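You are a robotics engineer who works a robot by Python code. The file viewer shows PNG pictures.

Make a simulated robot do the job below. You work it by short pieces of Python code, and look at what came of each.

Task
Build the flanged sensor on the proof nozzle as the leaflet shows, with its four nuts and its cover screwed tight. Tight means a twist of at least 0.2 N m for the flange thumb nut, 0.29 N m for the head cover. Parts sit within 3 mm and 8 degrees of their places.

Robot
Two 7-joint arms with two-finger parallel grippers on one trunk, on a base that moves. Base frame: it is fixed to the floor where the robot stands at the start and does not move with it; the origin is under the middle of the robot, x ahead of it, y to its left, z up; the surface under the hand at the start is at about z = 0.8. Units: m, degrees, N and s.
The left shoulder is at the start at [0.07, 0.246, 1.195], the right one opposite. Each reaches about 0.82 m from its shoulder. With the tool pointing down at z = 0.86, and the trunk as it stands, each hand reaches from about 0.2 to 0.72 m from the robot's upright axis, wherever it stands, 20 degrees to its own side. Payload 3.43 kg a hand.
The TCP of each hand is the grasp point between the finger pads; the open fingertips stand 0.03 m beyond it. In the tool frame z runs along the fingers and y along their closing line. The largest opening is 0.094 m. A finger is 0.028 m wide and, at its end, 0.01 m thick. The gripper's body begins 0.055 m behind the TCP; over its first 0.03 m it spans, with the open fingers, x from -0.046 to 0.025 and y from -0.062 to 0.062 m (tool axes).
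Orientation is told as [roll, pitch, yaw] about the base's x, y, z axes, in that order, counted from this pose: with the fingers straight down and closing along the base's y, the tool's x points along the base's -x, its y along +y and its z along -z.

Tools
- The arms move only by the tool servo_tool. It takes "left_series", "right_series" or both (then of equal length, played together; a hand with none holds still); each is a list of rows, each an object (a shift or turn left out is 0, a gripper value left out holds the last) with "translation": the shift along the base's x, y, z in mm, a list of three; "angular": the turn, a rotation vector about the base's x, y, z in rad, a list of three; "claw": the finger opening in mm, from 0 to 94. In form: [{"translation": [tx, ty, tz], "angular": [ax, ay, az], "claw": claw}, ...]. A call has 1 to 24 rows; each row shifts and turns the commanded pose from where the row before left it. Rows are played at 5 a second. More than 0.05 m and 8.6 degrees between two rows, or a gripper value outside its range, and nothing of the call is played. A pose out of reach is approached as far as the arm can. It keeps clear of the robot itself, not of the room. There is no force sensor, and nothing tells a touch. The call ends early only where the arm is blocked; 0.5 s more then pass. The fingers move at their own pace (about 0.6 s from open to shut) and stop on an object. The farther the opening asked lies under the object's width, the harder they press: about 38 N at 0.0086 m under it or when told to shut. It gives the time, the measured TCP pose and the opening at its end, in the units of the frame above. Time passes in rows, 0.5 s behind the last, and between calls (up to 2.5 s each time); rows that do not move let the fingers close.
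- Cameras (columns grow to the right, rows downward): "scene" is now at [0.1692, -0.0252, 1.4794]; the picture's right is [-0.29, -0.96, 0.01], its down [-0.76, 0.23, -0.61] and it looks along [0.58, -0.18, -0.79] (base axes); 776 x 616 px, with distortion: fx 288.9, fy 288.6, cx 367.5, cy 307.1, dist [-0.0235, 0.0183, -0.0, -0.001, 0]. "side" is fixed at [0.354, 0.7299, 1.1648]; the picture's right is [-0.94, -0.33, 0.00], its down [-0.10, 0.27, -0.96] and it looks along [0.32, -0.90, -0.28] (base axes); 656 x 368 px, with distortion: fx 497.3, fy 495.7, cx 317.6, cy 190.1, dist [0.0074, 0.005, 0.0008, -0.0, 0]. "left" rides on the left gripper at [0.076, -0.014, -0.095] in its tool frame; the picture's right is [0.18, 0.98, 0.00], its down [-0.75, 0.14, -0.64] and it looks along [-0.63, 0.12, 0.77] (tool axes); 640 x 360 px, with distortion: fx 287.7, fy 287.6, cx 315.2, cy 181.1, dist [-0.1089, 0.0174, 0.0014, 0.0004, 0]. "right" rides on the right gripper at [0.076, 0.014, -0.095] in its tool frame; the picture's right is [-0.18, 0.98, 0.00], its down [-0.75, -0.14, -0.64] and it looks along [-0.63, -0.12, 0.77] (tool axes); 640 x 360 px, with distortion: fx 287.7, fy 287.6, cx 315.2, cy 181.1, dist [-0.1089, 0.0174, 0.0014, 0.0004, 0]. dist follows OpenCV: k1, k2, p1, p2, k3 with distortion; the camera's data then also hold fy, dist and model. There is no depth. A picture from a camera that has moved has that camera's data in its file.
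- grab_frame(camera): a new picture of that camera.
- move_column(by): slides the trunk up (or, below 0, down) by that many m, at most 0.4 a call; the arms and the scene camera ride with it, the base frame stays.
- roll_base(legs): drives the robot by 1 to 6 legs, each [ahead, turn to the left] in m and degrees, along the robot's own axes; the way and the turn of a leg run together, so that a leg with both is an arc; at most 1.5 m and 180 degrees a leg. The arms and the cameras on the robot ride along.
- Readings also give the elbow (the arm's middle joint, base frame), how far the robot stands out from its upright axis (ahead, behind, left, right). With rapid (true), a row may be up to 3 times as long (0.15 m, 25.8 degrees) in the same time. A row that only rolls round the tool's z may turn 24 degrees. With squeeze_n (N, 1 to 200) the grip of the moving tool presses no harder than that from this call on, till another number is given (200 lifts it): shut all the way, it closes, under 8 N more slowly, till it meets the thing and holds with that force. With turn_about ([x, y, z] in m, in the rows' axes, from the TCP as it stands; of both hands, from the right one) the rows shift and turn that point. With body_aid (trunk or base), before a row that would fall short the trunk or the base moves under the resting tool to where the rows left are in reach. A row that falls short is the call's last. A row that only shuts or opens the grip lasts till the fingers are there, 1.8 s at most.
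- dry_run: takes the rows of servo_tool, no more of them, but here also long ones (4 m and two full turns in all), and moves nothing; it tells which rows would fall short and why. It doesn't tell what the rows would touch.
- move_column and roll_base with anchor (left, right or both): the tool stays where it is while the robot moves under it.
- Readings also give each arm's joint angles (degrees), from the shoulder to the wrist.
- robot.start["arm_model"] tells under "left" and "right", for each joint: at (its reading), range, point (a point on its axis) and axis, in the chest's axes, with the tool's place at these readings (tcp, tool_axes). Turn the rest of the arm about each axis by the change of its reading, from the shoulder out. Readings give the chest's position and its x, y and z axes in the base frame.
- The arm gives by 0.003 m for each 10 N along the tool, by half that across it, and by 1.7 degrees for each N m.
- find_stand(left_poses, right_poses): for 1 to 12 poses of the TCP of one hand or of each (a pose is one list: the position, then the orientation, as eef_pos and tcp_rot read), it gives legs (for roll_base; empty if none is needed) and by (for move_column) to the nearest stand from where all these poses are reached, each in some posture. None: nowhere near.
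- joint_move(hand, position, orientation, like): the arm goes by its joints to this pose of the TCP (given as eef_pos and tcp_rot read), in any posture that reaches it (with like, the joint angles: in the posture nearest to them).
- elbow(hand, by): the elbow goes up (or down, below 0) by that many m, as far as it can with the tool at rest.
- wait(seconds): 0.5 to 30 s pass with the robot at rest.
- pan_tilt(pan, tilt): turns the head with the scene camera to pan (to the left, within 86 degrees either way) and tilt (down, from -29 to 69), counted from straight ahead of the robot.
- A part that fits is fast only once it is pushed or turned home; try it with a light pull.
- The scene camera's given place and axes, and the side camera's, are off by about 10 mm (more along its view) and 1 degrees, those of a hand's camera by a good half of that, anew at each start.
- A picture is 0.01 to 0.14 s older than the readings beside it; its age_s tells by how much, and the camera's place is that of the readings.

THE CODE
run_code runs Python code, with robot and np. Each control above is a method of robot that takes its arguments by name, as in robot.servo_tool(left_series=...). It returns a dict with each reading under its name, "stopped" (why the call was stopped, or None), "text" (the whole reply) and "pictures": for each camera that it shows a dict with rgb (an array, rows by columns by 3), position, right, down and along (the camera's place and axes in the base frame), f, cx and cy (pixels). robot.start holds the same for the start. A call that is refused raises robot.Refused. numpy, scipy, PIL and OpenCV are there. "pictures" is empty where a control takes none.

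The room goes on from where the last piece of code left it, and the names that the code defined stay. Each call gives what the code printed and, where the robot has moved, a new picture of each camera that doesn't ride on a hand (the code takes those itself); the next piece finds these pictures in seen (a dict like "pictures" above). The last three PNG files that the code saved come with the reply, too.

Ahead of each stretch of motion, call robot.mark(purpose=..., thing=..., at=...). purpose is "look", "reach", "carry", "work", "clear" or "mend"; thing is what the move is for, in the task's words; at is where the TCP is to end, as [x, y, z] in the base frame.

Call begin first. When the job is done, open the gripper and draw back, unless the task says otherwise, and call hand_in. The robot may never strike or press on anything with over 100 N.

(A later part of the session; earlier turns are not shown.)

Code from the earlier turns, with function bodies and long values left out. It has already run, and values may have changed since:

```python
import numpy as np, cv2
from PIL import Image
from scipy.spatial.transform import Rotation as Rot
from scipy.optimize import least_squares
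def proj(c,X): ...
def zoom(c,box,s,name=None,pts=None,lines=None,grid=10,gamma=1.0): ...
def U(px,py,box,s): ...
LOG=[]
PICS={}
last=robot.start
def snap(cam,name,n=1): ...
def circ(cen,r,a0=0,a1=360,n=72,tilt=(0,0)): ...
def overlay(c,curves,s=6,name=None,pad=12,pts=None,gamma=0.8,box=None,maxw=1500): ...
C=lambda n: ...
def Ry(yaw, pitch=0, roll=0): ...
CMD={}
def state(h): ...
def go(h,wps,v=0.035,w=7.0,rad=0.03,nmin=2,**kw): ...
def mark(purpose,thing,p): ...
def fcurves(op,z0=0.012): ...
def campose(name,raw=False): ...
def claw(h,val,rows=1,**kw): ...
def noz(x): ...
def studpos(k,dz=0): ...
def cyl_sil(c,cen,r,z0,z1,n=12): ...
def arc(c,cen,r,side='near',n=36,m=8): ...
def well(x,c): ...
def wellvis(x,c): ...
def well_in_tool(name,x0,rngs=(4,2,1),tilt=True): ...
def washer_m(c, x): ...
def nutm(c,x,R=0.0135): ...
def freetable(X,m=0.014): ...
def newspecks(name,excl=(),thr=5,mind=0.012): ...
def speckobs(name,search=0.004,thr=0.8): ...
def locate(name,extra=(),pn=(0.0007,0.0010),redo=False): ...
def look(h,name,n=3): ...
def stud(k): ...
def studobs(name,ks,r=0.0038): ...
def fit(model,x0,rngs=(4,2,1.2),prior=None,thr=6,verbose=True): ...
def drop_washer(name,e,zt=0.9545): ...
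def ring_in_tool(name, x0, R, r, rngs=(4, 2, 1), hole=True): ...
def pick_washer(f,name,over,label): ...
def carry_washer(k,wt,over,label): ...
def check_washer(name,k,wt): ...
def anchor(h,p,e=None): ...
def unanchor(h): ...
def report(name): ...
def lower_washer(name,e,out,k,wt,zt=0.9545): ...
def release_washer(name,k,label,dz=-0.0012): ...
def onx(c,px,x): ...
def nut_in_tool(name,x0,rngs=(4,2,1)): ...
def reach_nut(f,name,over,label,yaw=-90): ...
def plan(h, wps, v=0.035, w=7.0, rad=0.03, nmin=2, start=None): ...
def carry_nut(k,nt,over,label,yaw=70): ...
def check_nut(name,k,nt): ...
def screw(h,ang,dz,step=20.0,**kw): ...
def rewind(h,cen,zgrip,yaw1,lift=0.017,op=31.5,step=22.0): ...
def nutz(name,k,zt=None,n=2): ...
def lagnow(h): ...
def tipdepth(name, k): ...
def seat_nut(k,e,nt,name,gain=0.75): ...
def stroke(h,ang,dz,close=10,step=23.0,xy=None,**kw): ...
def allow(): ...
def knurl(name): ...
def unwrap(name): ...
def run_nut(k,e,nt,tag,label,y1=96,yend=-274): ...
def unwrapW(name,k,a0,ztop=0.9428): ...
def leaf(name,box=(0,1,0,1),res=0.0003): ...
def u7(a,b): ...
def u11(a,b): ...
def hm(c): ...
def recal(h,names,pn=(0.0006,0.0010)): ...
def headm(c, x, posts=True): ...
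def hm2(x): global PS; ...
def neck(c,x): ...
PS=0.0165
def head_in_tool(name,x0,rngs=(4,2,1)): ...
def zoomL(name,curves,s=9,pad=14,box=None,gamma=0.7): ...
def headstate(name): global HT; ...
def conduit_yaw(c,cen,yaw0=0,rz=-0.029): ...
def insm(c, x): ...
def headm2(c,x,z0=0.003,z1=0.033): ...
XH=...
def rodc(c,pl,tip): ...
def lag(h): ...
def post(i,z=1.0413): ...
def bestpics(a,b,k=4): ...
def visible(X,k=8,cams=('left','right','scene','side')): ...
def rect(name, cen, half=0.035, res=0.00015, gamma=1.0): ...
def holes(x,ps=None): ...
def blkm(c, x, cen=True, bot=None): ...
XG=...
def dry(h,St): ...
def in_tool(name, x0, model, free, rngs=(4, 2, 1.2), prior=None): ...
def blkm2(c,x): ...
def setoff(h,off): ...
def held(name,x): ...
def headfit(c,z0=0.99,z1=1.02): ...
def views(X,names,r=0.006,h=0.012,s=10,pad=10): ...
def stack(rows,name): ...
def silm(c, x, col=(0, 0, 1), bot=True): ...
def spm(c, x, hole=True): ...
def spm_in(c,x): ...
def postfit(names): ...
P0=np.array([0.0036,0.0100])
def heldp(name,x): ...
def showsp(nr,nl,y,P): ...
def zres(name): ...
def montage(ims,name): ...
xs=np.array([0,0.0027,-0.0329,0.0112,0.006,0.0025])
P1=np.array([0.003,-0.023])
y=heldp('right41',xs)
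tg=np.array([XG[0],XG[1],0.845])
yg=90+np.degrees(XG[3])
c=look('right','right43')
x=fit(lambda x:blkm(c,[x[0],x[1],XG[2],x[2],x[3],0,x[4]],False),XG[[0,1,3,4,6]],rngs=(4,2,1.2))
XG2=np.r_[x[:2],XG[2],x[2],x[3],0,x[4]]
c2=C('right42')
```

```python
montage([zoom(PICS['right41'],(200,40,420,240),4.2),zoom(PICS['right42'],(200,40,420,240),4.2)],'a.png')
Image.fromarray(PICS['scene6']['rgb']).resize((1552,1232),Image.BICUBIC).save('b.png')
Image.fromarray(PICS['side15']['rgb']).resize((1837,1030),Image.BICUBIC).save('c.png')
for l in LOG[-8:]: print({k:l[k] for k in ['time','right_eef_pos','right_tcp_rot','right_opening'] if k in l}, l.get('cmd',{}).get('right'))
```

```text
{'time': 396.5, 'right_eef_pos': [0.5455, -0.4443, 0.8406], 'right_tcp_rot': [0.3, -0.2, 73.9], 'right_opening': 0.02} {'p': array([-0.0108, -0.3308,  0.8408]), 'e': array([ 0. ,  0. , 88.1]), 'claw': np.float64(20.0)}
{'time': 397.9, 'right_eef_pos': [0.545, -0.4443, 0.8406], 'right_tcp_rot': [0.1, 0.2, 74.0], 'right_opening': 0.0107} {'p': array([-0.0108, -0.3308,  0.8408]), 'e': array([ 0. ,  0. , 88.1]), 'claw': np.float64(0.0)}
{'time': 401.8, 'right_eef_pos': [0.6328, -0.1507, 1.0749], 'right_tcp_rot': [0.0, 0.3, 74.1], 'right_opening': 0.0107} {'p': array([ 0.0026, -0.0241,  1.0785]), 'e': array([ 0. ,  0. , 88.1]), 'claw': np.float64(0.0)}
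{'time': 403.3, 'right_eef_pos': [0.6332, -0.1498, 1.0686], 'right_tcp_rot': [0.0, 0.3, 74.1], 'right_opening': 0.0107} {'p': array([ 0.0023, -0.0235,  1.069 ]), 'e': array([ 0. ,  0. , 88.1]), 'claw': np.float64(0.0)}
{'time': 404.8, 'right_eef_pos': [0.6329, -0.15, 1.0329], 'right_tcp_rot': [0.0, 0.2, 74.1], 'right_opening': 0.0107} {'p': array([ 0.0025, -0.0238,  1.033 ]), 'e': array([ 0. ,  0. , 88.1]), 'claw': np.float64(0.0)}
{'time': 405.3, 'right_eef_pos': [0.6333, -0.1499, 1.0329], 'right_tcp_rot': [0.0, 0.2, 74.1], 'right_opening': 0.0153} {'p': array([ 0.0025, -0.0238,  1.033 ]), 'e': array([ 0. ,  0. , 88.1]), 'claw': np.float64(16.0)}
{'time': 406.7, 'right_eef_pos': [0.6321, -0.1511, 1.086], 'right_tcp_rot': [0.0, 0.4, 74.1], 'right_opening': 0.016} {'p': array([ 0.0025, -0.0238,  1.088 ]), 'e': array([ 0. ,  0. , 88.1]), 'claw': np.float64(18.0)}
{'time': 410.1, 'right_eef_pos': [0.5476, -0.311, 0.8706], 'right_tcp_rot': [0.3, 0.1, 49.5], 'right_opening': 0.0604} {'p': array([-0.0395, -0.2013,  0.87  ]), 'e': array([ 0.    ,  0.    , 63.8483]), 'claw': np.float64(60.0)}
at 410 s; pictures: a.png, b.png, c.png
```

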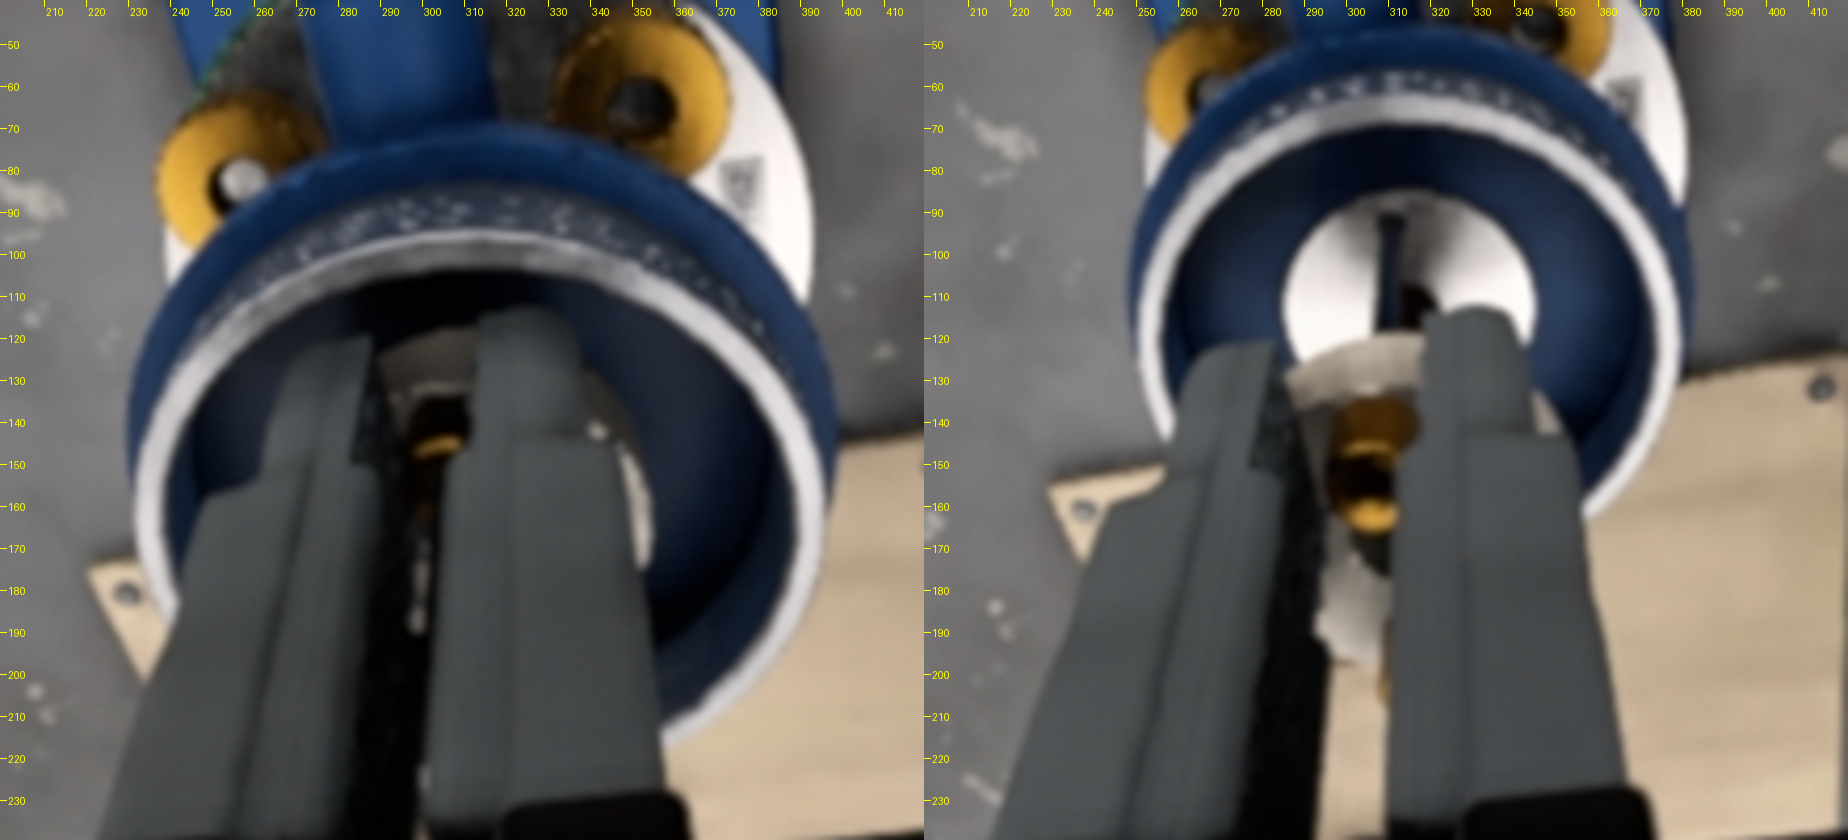

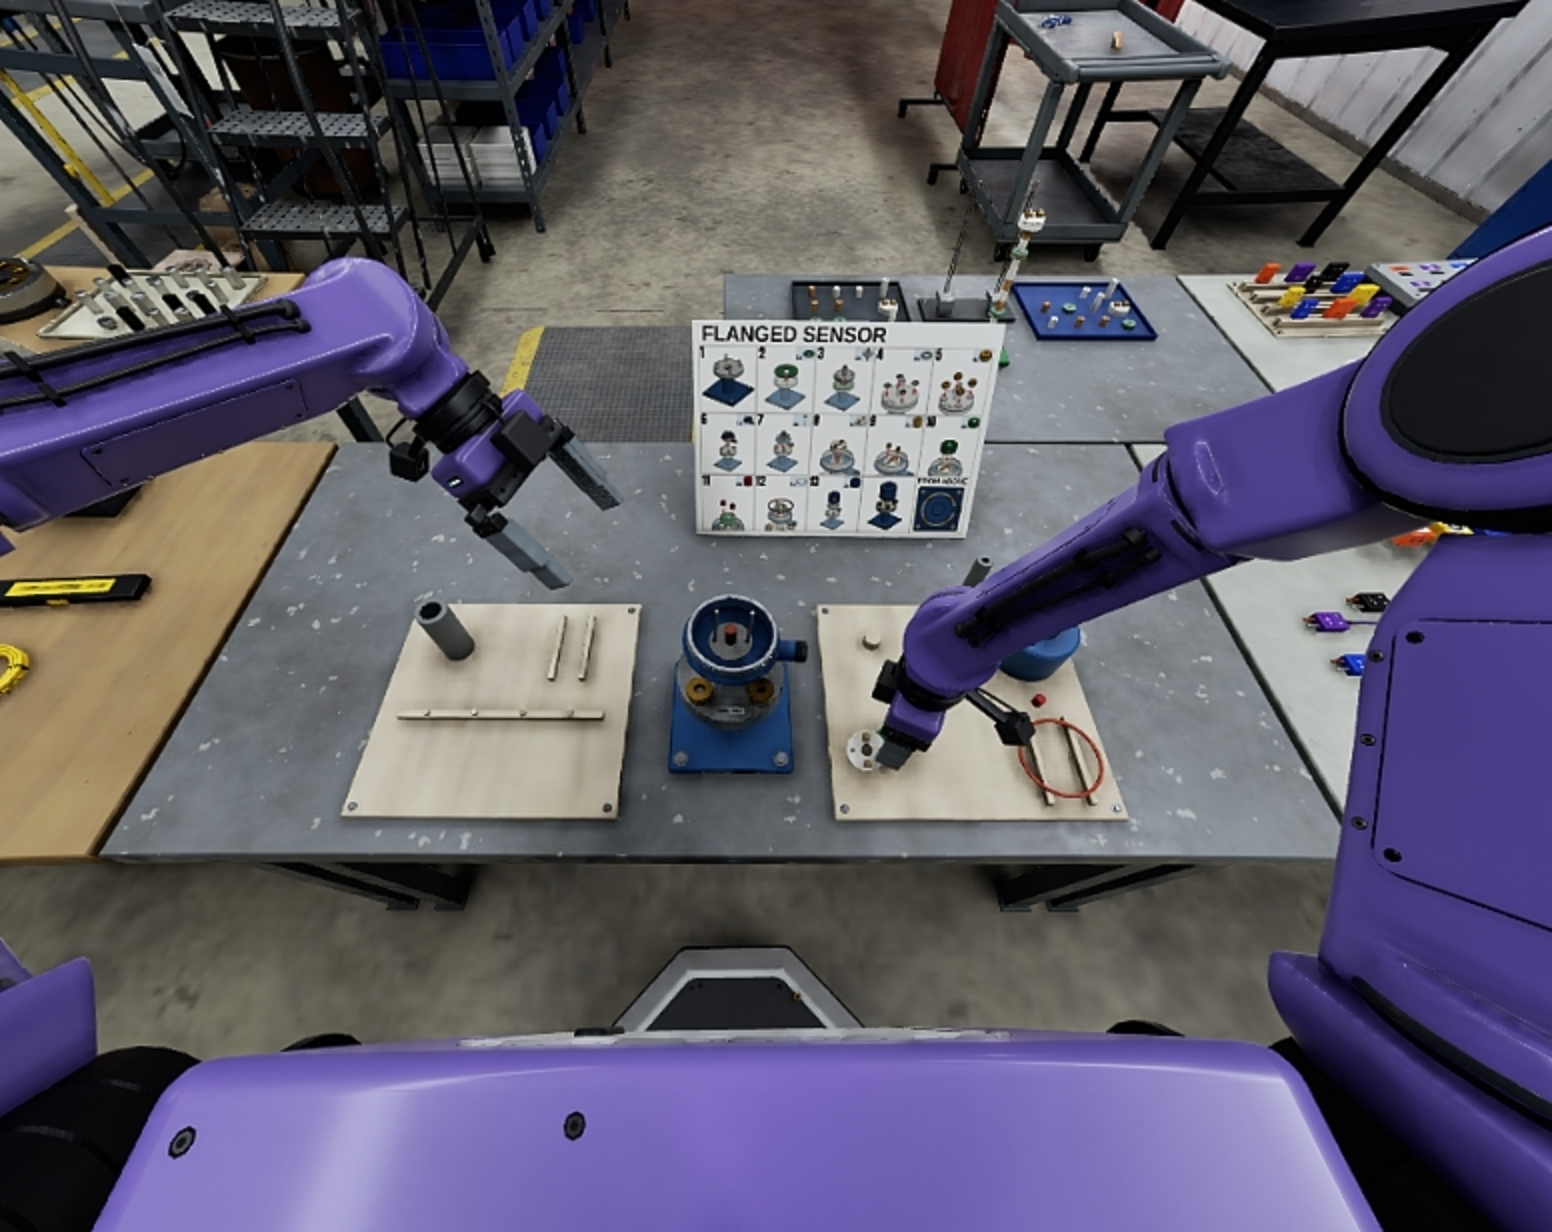

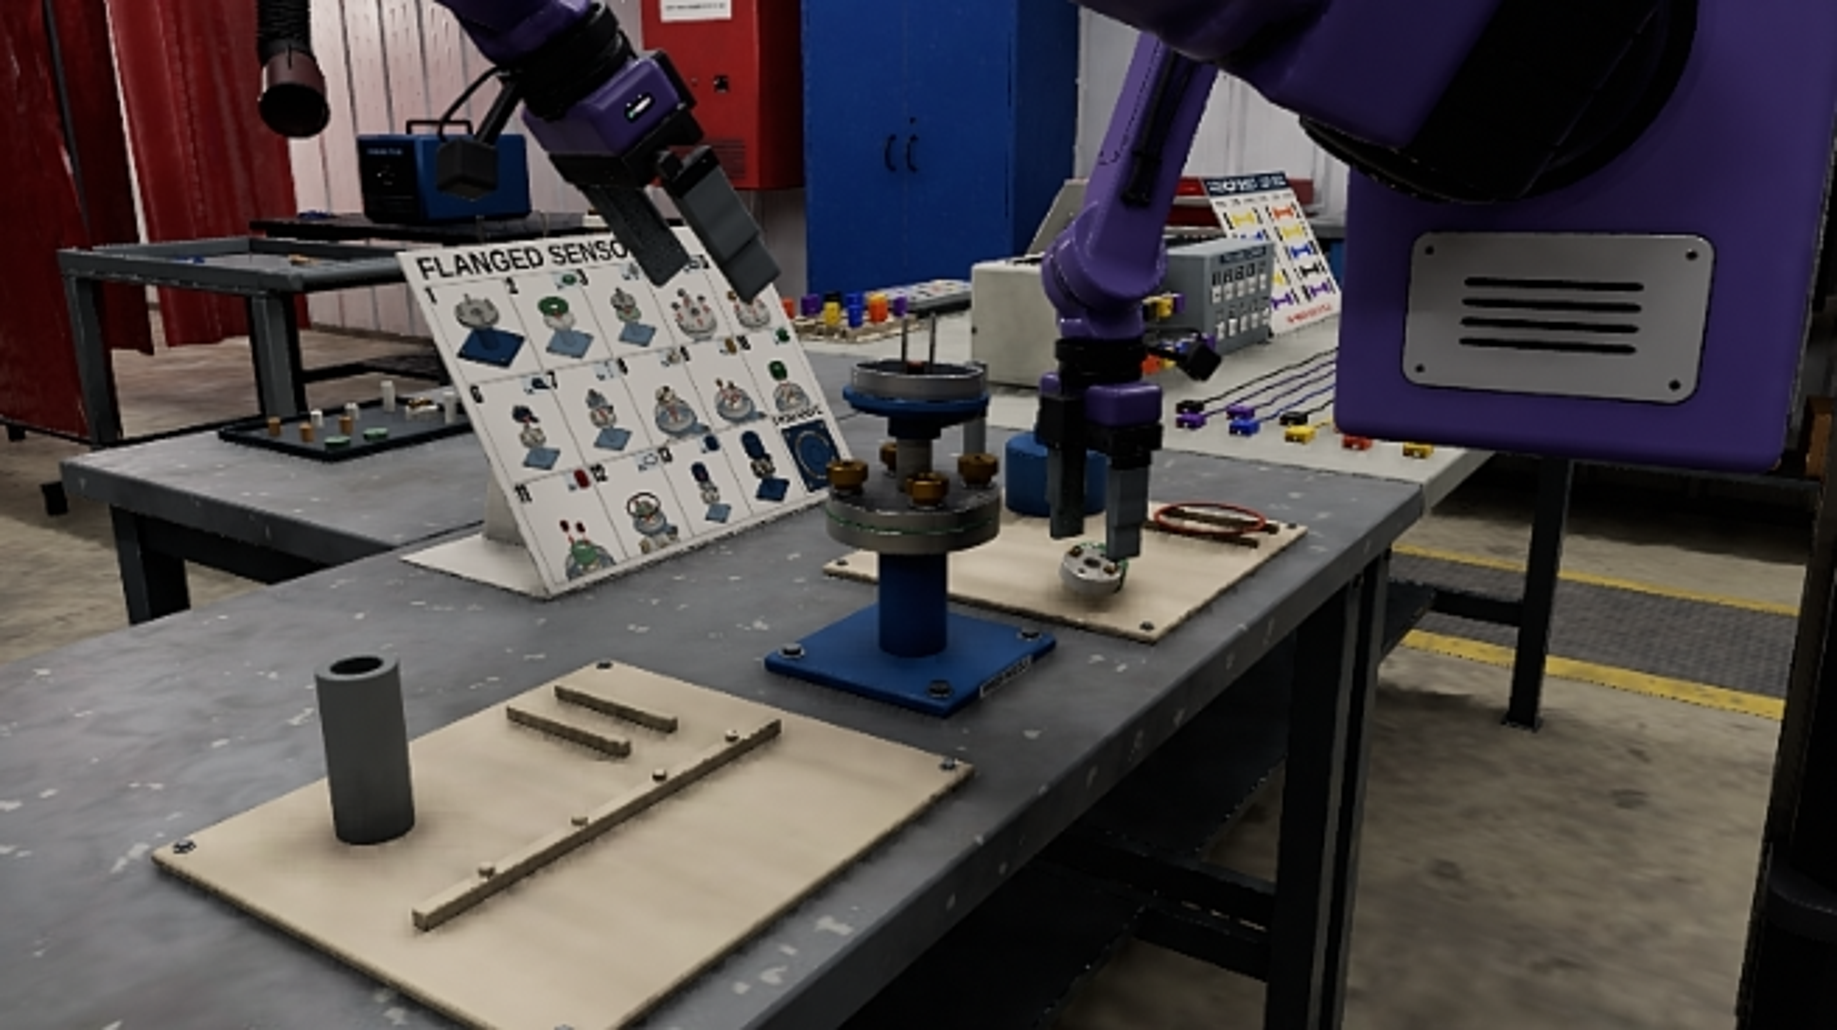

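```python
snap('scene','scene7',12); snap('side','side16',12); snap('right','right45',8); locate('right45')
stack([[zoom(PICS['scene7'],(370,470,430,520),12,gamma=0.6),zoom(PICS['scene7'],(405,350,465,400),12)],[zoom(PICS['side16'],(365,180,425,225),12,gamma=0.7),zoom(PICS['right45'],(260,65,400,215),4.5,gamma=0.8)]],'a.png')
zoom(PICS['scene7'],(0,415,776,540),2.4,'b.png',gamma=0.55,grid=20)
def diffimg(a,b,g=4):
    A=PICS[a]['rgbf']; B=PICS[b]['rgbf']; return np.clip(np.abs(A-B).max(2,keepdims=True).repeat(3,2)*g,0,255).astype(np.uint8)
Image.fromarray(diffimg('side16','side14')).resize((1837,1030),Image.BICUBIC).save('c.png')
```

```text
at 410 s; pictures: a.png, b.png, c.png
```

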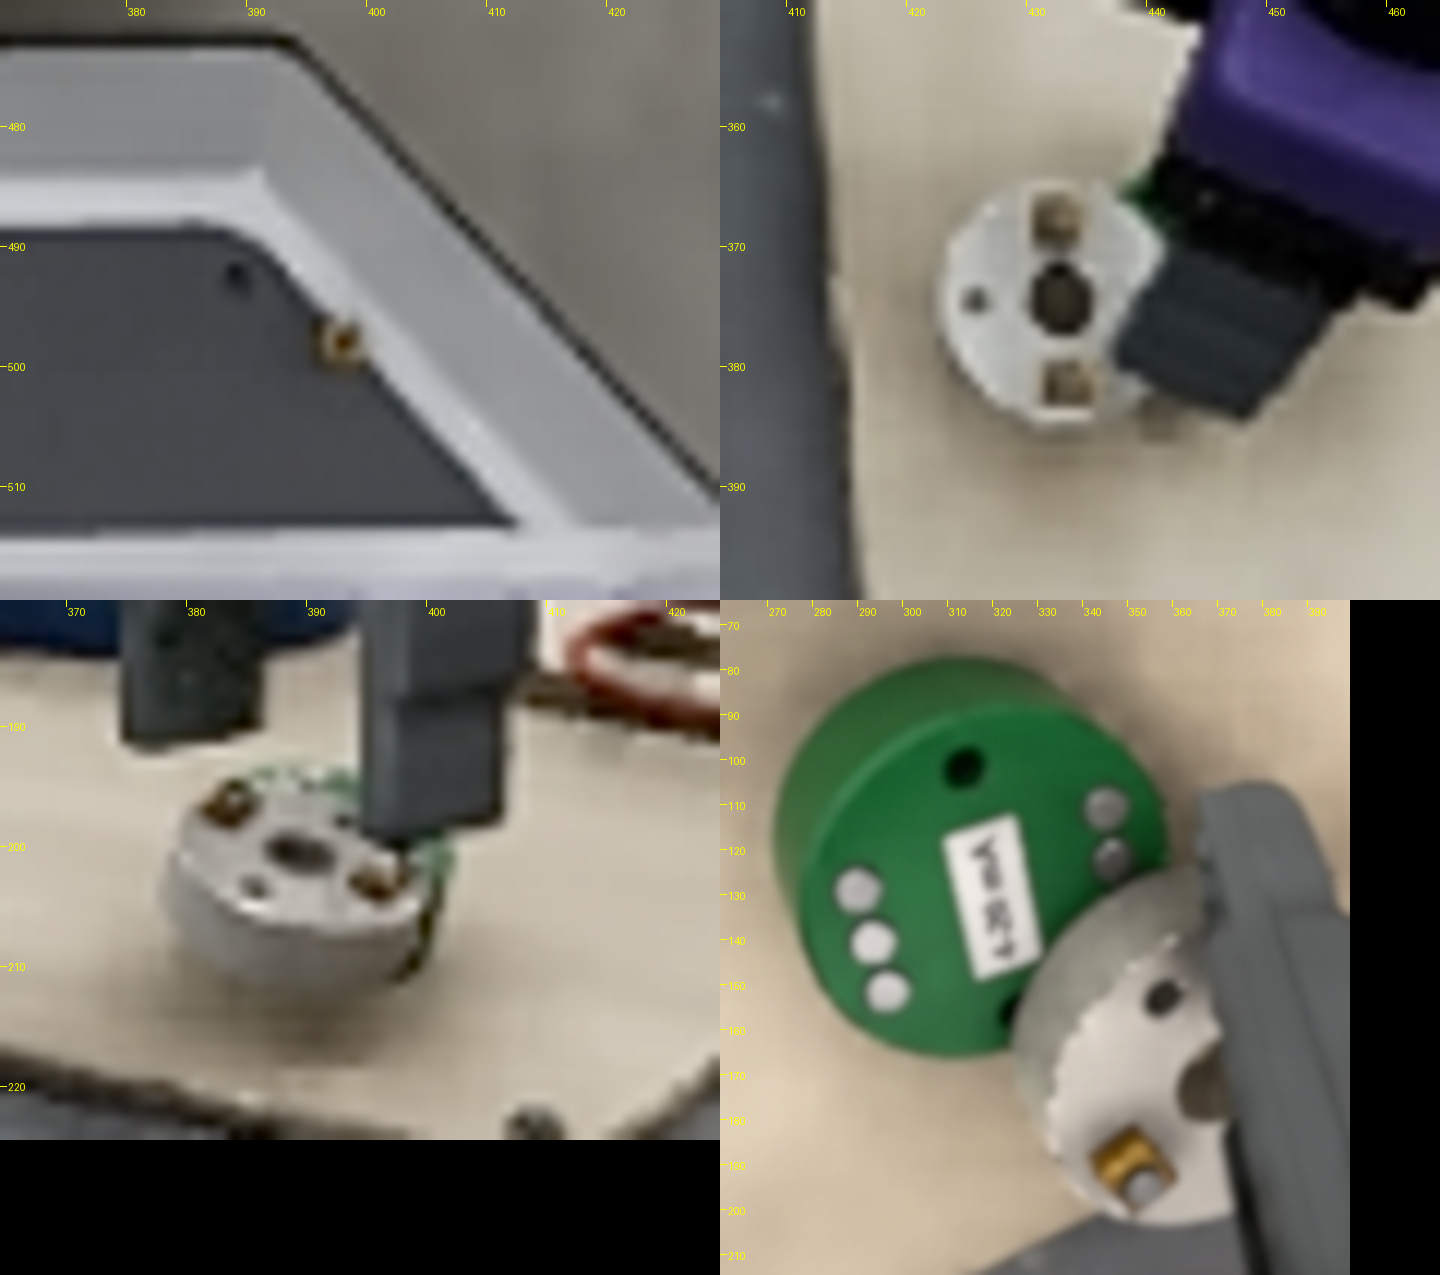

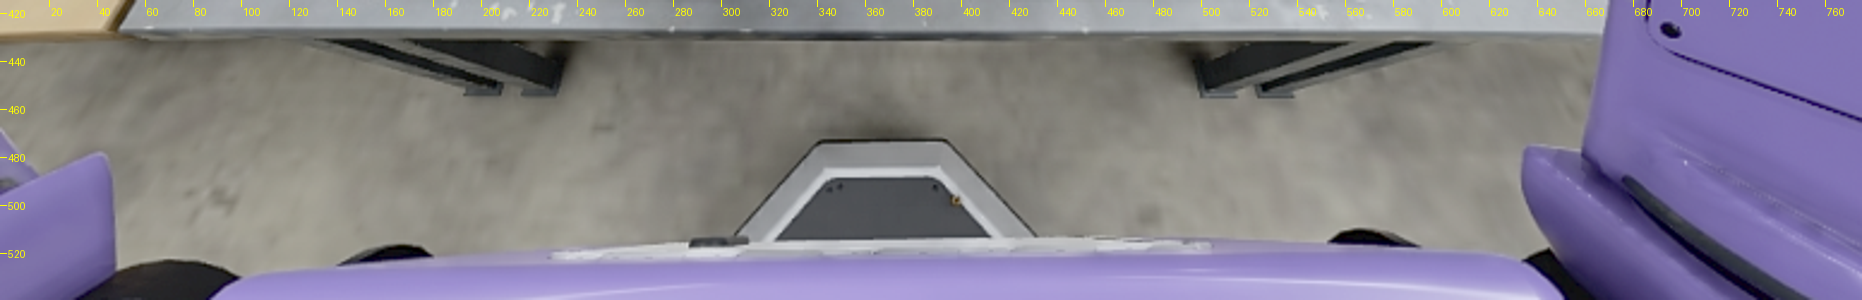

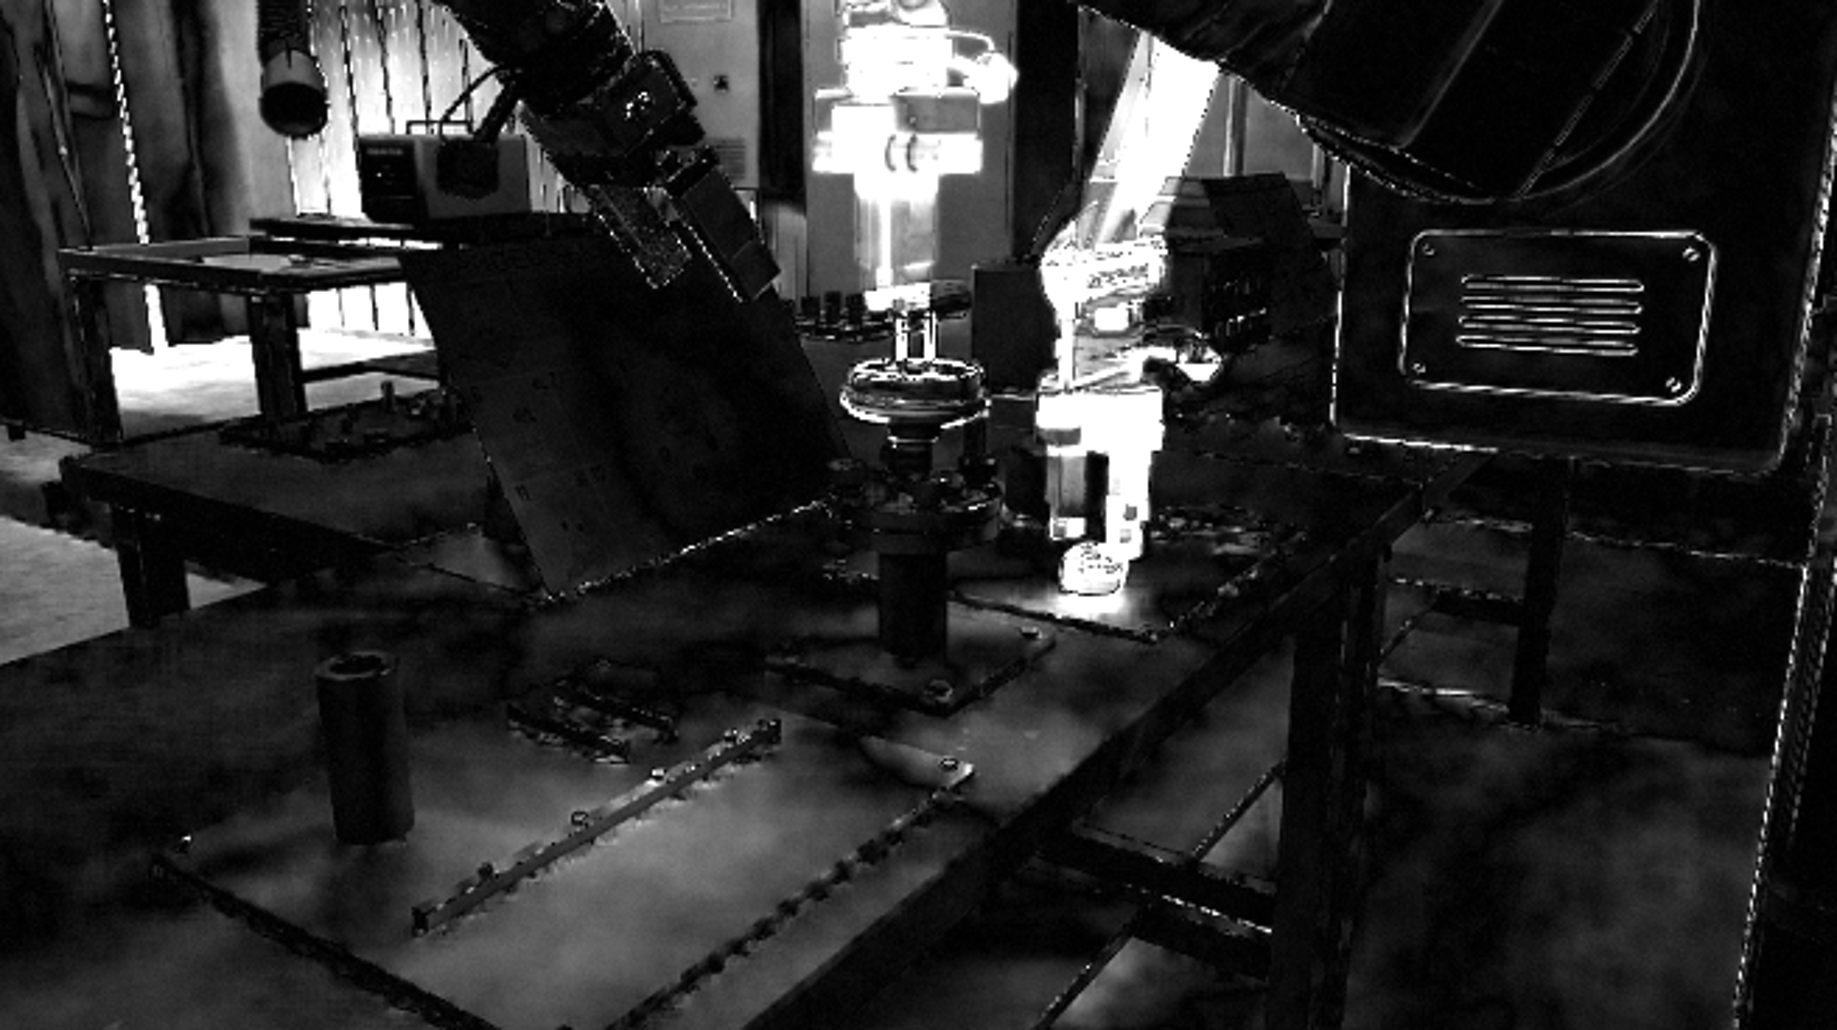

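```python
def pose6(x): return Rot.from_rotvec([x[4],x[5],0]).as_matrix()@Rot.from_euler('z',x[3]).as_matrix(),np.array(x[:3])
def T6(x,P): R,t=pose6(x); return np.atleast_2d(P)@R.T+t
cr,cs,cd=C('right45'),C('scene7'),C('side16')
bR=(260,65); f=lambda px,py:U(px-720,py-600,bR,4.5); fs=lambda px,py:U(px-720,py,(405,350),12); fd=lambda px,py:U(px,py-600,(365,180),12)
# block: top frame; holes along local y, terminal screws along local x
obs=[(cr,[0,-PS,0],f(1163,998)),(cr,[0.0148,0,0.0065],f(1143,1187)),(cs,[0,PS,0],fs(975,300)),(cs,[0,0,0],fs(1060,299)),(cs,[0.0148,0,0.005],fs(1056,218)),(cs,[-0.0148,0,0.005],fs(1067,381)),
     (cd,[0,0,0],fd(300,853)),(cd,[0,PS,0],fd(255,888)),(cd,[0,-PS,0],fd(345,820)),(cr,[0,0,0],f(1215,1092))]
r=least_squares(lambda x:np.concatenate([proj(c,T6(x,P))[0]-q for c,P,q in obs]),[-0.05,-0.17,0.83,0,0,0],x_scale=[1e-3]*3+[.02]*3); B6=r.x; print('block',B6[:3],np.degrees(B6[3:]),r.fun.round(1))
def tm(x):
    o=[(cr,T6(x,circ([0,0,0],0.0218,-110,90,n=40)),{}),(cr,T6(x,circ([0,-PS,0],0.0024,n=16)),dict(pol=1))]
    return o
# transmitter: screws rows at +-14.3, pitch 7
tob=[([0,-PS,0],f(965,767)),([0.0148,-0.007,0.0008],f(858,890)),([0.0148,0,0.0008],f(874,942)),([0.0148,0.007,0.0008],f(887,992)),([-0.0148,-0.007,0.0008],f(1107,806)),([-0.0148,0,0.0008],f(1113,858)),([0,PS,0],f(1019,1023))]
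r=least_squares(lambda x:np.concatenate([proj(cr,T6(x,P))[0]-q for P,q in tob]),[-0.045,-0.2,0.828,-0.5,0,-0.2],x_scale=[1e-3]*3+[.02]*3); G6=r.x; print('transmitter',G6[:3],np.degrees(G6[3:]),r.fun.round(1))
p,e=campose('right45'); Rt=Ry(e[2],e[1],e[0]); o=last['right_opening']/2
fin=[np.array([p+Rt@[sx*0.0135,sy*yy,0.0305] for sx,yy in[(1,o),(-1,o),(-1,o+.01),(1,o+.01),(1,o)]]) for sy in(1,-1)]; print(fin[0][:4].round(4))
cur=[T6(B6,circ([0,0,0],0.0228)),T6(B6,circ([0,0,-0.014],0.0228)),(T6(G6,circ([0,0,0],0.0222)),(0,255,255)),(T6(G6,circ([0,0,-0.02],0.0222)),(0,255,255)),(fin[0],(255,255,0))]
print('block bottom z range',cur[1][:,2].min(),cur[1][:,2].max(),'transmitter bottom',cur[3][0][:,2].min(),cur[3][0][:,2].max())
montage([overlay(cr,cur,4.5),overlay(cs,cur,12),overlay(cd,cur,12)],'a.png')
```

```text
block [-0.0566 -0.1638  0.8394] [ -4.9576  -7.4095 -17.4836] [-0.3  0.3 -0.1  0.3 -0.3 -0.5 -0.1 -0.1  0.4  0.  -0.5 -0.5 -0.3 -0.2 -0.6 -0.5  0.  -0.   0.7 -1.1]
transmitter [-0.0484 -0.1994  0.8347] [-25.9228  -6.1635 -18.6278] [-0.1 -0.6  0.  -0.4 -0.1  0.3  0.3  0.8 -0.3  0.1  0.2  0.9  0.  -1. ]
[[-0.0742 -0.2001  0.8405]
 [-0.0622 -0.176   0.8404]
 [-0.0711 -0.1715  0.8404]
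 [-0.0831 -0.1957  0.8405]]
block bottom z range 0.8187181845524089 0.8335497837118213 transmitter bottom 0.8084104667997597 0.8233126086283209
at 410 s; pictures: a.png
```

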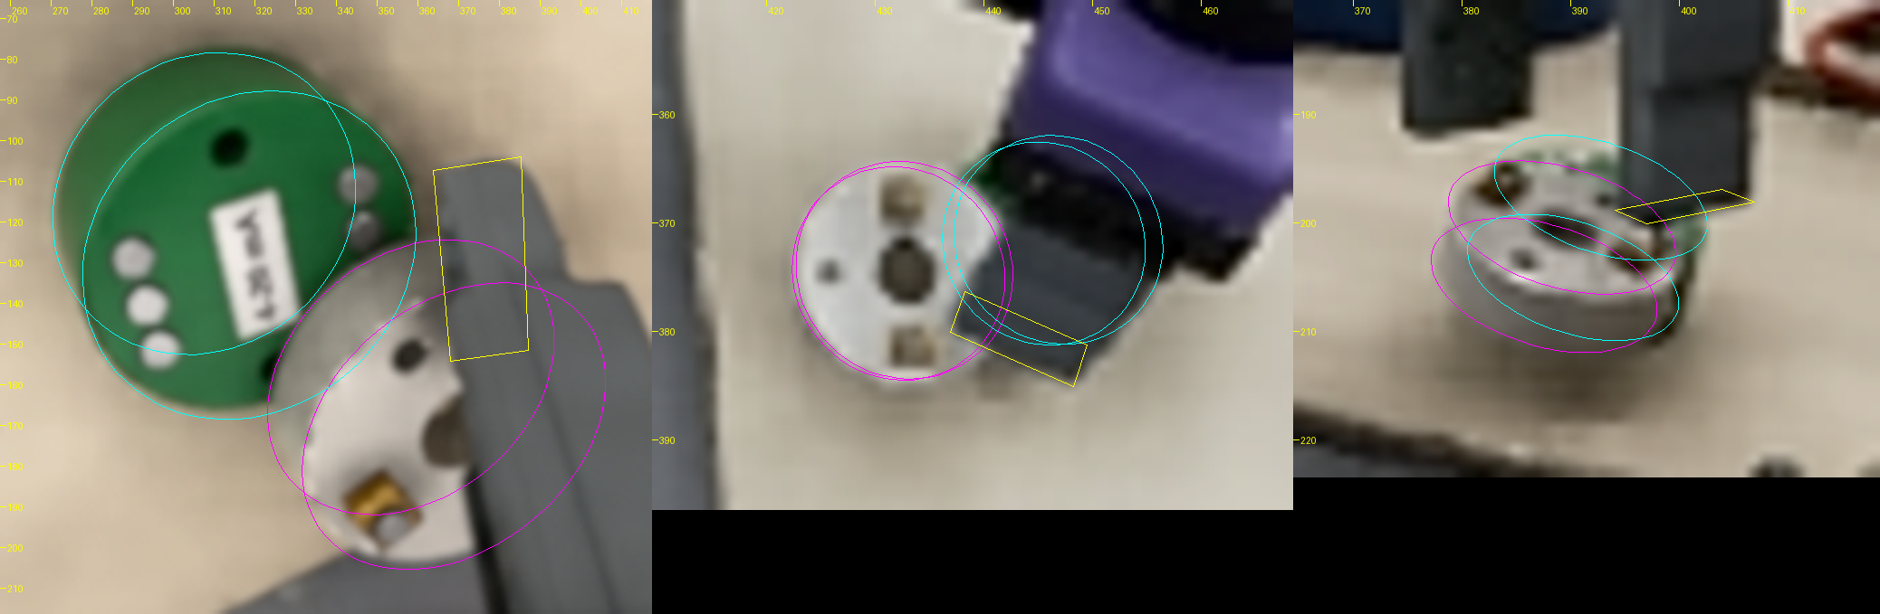

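```python
snap('left','left91',8)
def ndiff(a,b,g=6):
    from scipy.ndimage import gaussian_filter as gf
    A=PICS[a]['rgbf'].astype(np.float32); B=PICS[b]['rgbf'].astype(np.float32)
    wa=np.eye(2,3,dtype=np.float32)
    try: _,wa=cv2.findTransformECC(A.mean(2),B.mean(2),wa,cv2.MOTION_AFFINE,(3,60,1e-6))
    except Exception as ex: print('ecc',ex)
    B=cv2.warpAffine(B,wa,(A.shape[1],A.shape[0]),flags=cv2.INTER_CUBIC+cv2.WARP_INVERSE_MAP)
    ya=(A[...,0]+0.5*A[...,1]-1.5*A[...,2])/(A.mean(2)+25); yb=(B[...,0]+0.5*B[...,1]-1.5*B[...,2])/(B.mean(2)+25)
    d=gf(ya-yb,0.8); d-=gf(d,6)
    out=(A*0.45); out[...,0]+=np.clip(d-0.05,0,1)*900; out[...,1]+=np.clip(d-0.05,0,1)*900
    return Image.fromarray(np.clip(out,0,255).astype(np.uint8))
ndiff('scene7','scene4').resize((1552,1232),Image.BICUBIC).save('a.png')
ndiff('left91','left88').rotate(180).resize((1600,900),Image.BICUBIC).save('b.png')
ndiff('side16','side14').resize((1640,920),Image.BICUBIC).save('c.png')
```

```text
at 410 s; pictures: a.png, b.png, c.png
```

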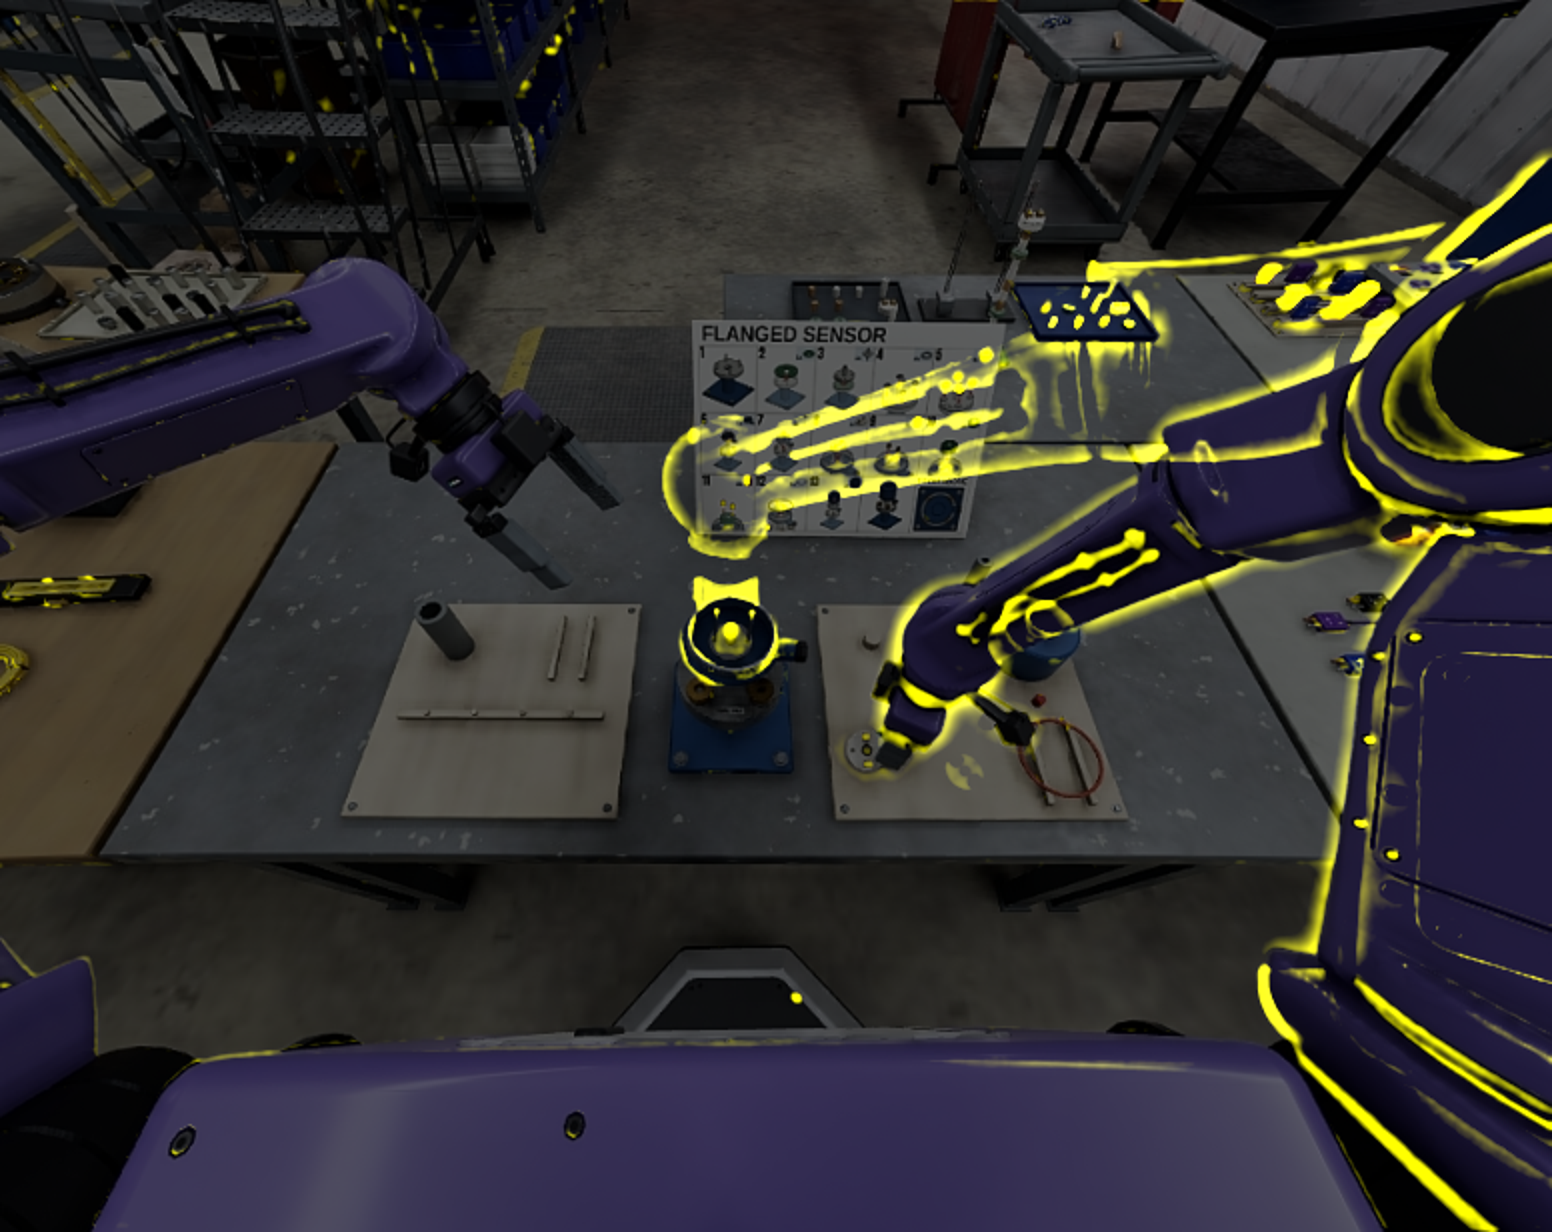

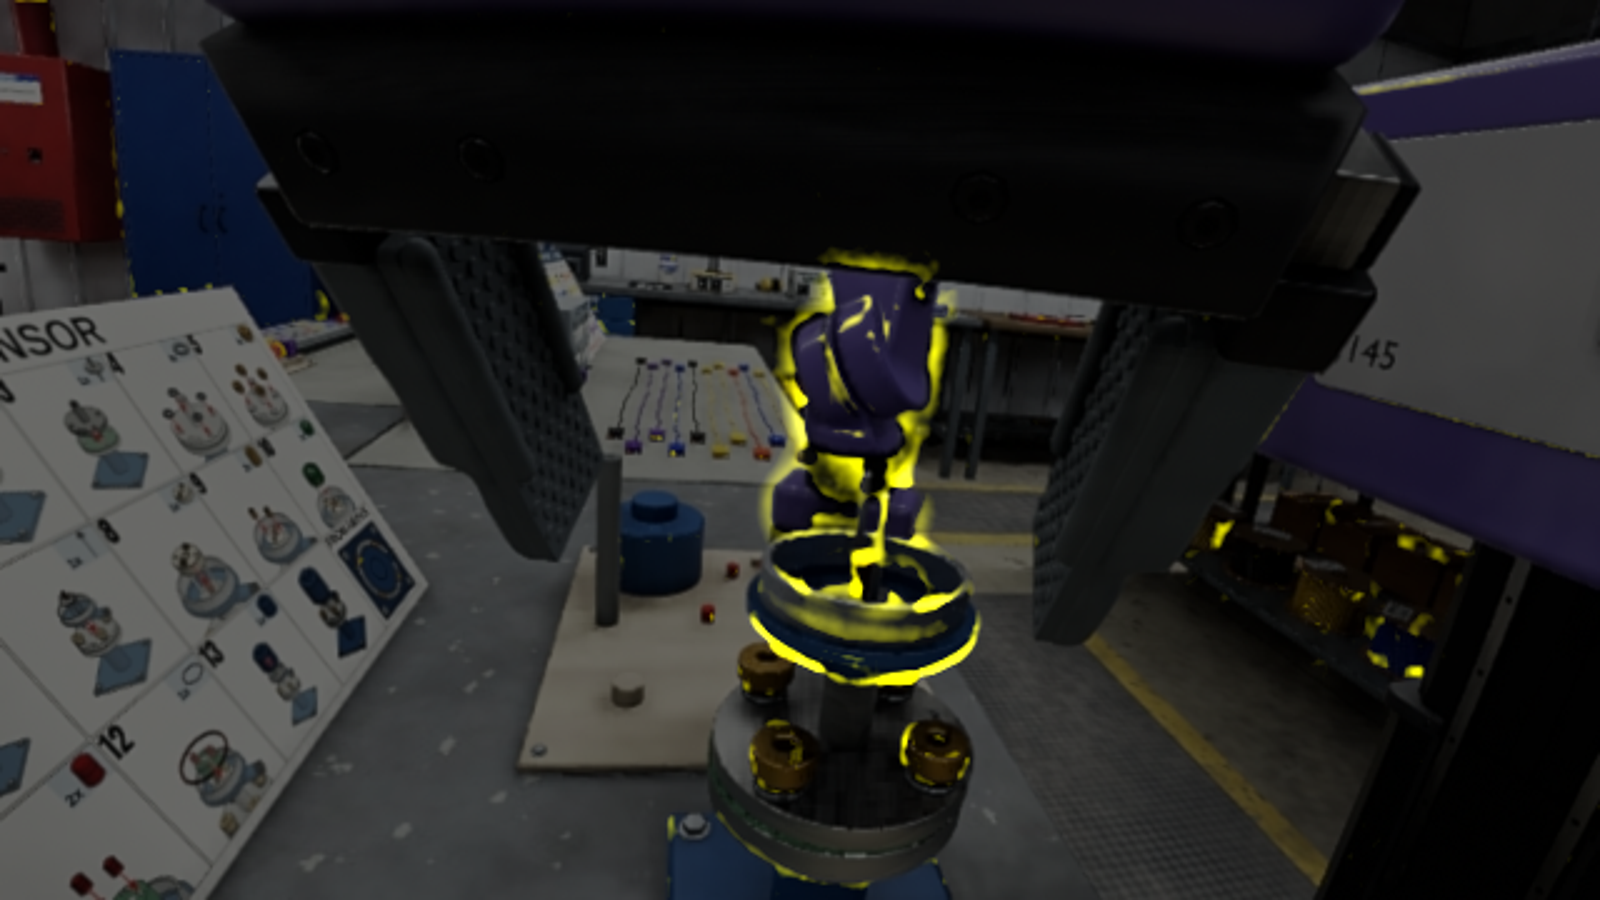

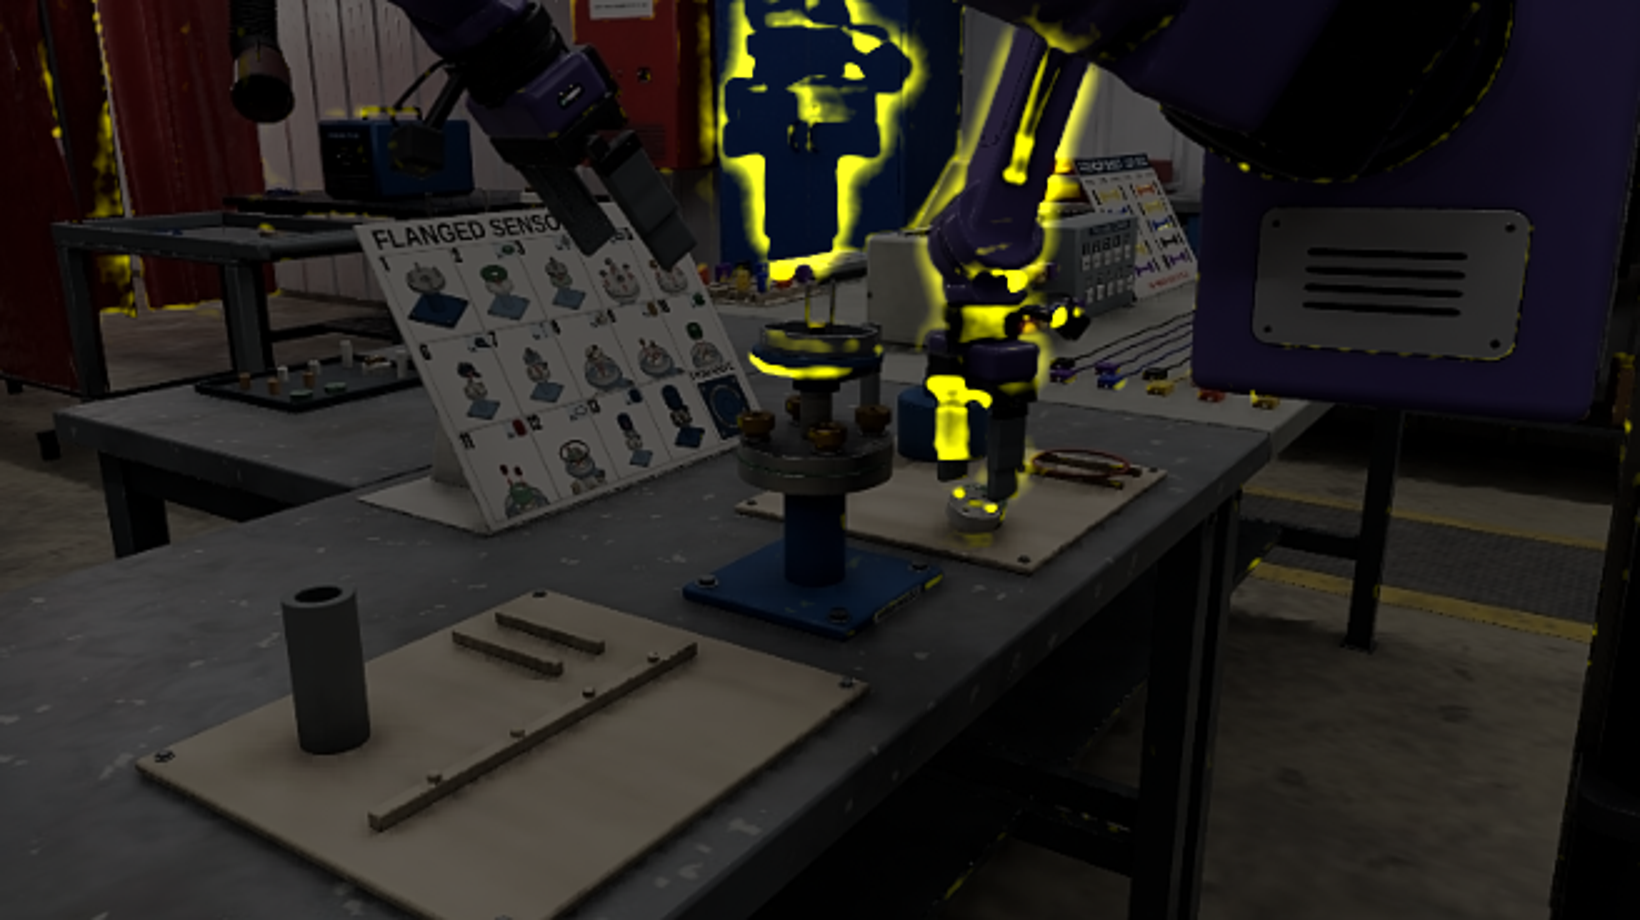

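```python
p0=CMD['right']['p'].copy()
mark('mend','terminal block',p0+[0,0,0.06])
go('right',[dict(d=[0,0,0.016],v=0.0025,rad=0.003),dict(d=[0,0,0.044],v=0.015)])
c=look('right','right46',5); snap('scene','scene8',6); snap('side','side17',6); snap('left','left92',4)
Image.fromarray(c['rgb']).resize((1600,900),Image.BICUBIC).save('a.png')
montage([zoom(PICS['scene8'],(320,270,570,420),4),zoom(PICS['side17'],(290,110,470,250),4.5)],'b.png')
```

```text
right t=413.3 cmd [-0.0395 -0.2013  0.93  ] [ 0.   0.  63.8] | meas-cmd [ 0.5 -1.5 -0.2] [0.1 0.1 0.1] open 0.06 j [144.1, 13.7, 15.3, 125.0, -37.7, -32.9, -8.6]
located (5, np.float64(0.21530200317600415)) right46 pose [-0.0392 -0.2021  0.929 ] [ 0.12  0.22 64.  ] | pose-cmd [ 0.3 -0.8 -1. ] abs [-3.1 -0.7  0.6]
at 413 s; pictures: scene, side, a.png, b.png
```

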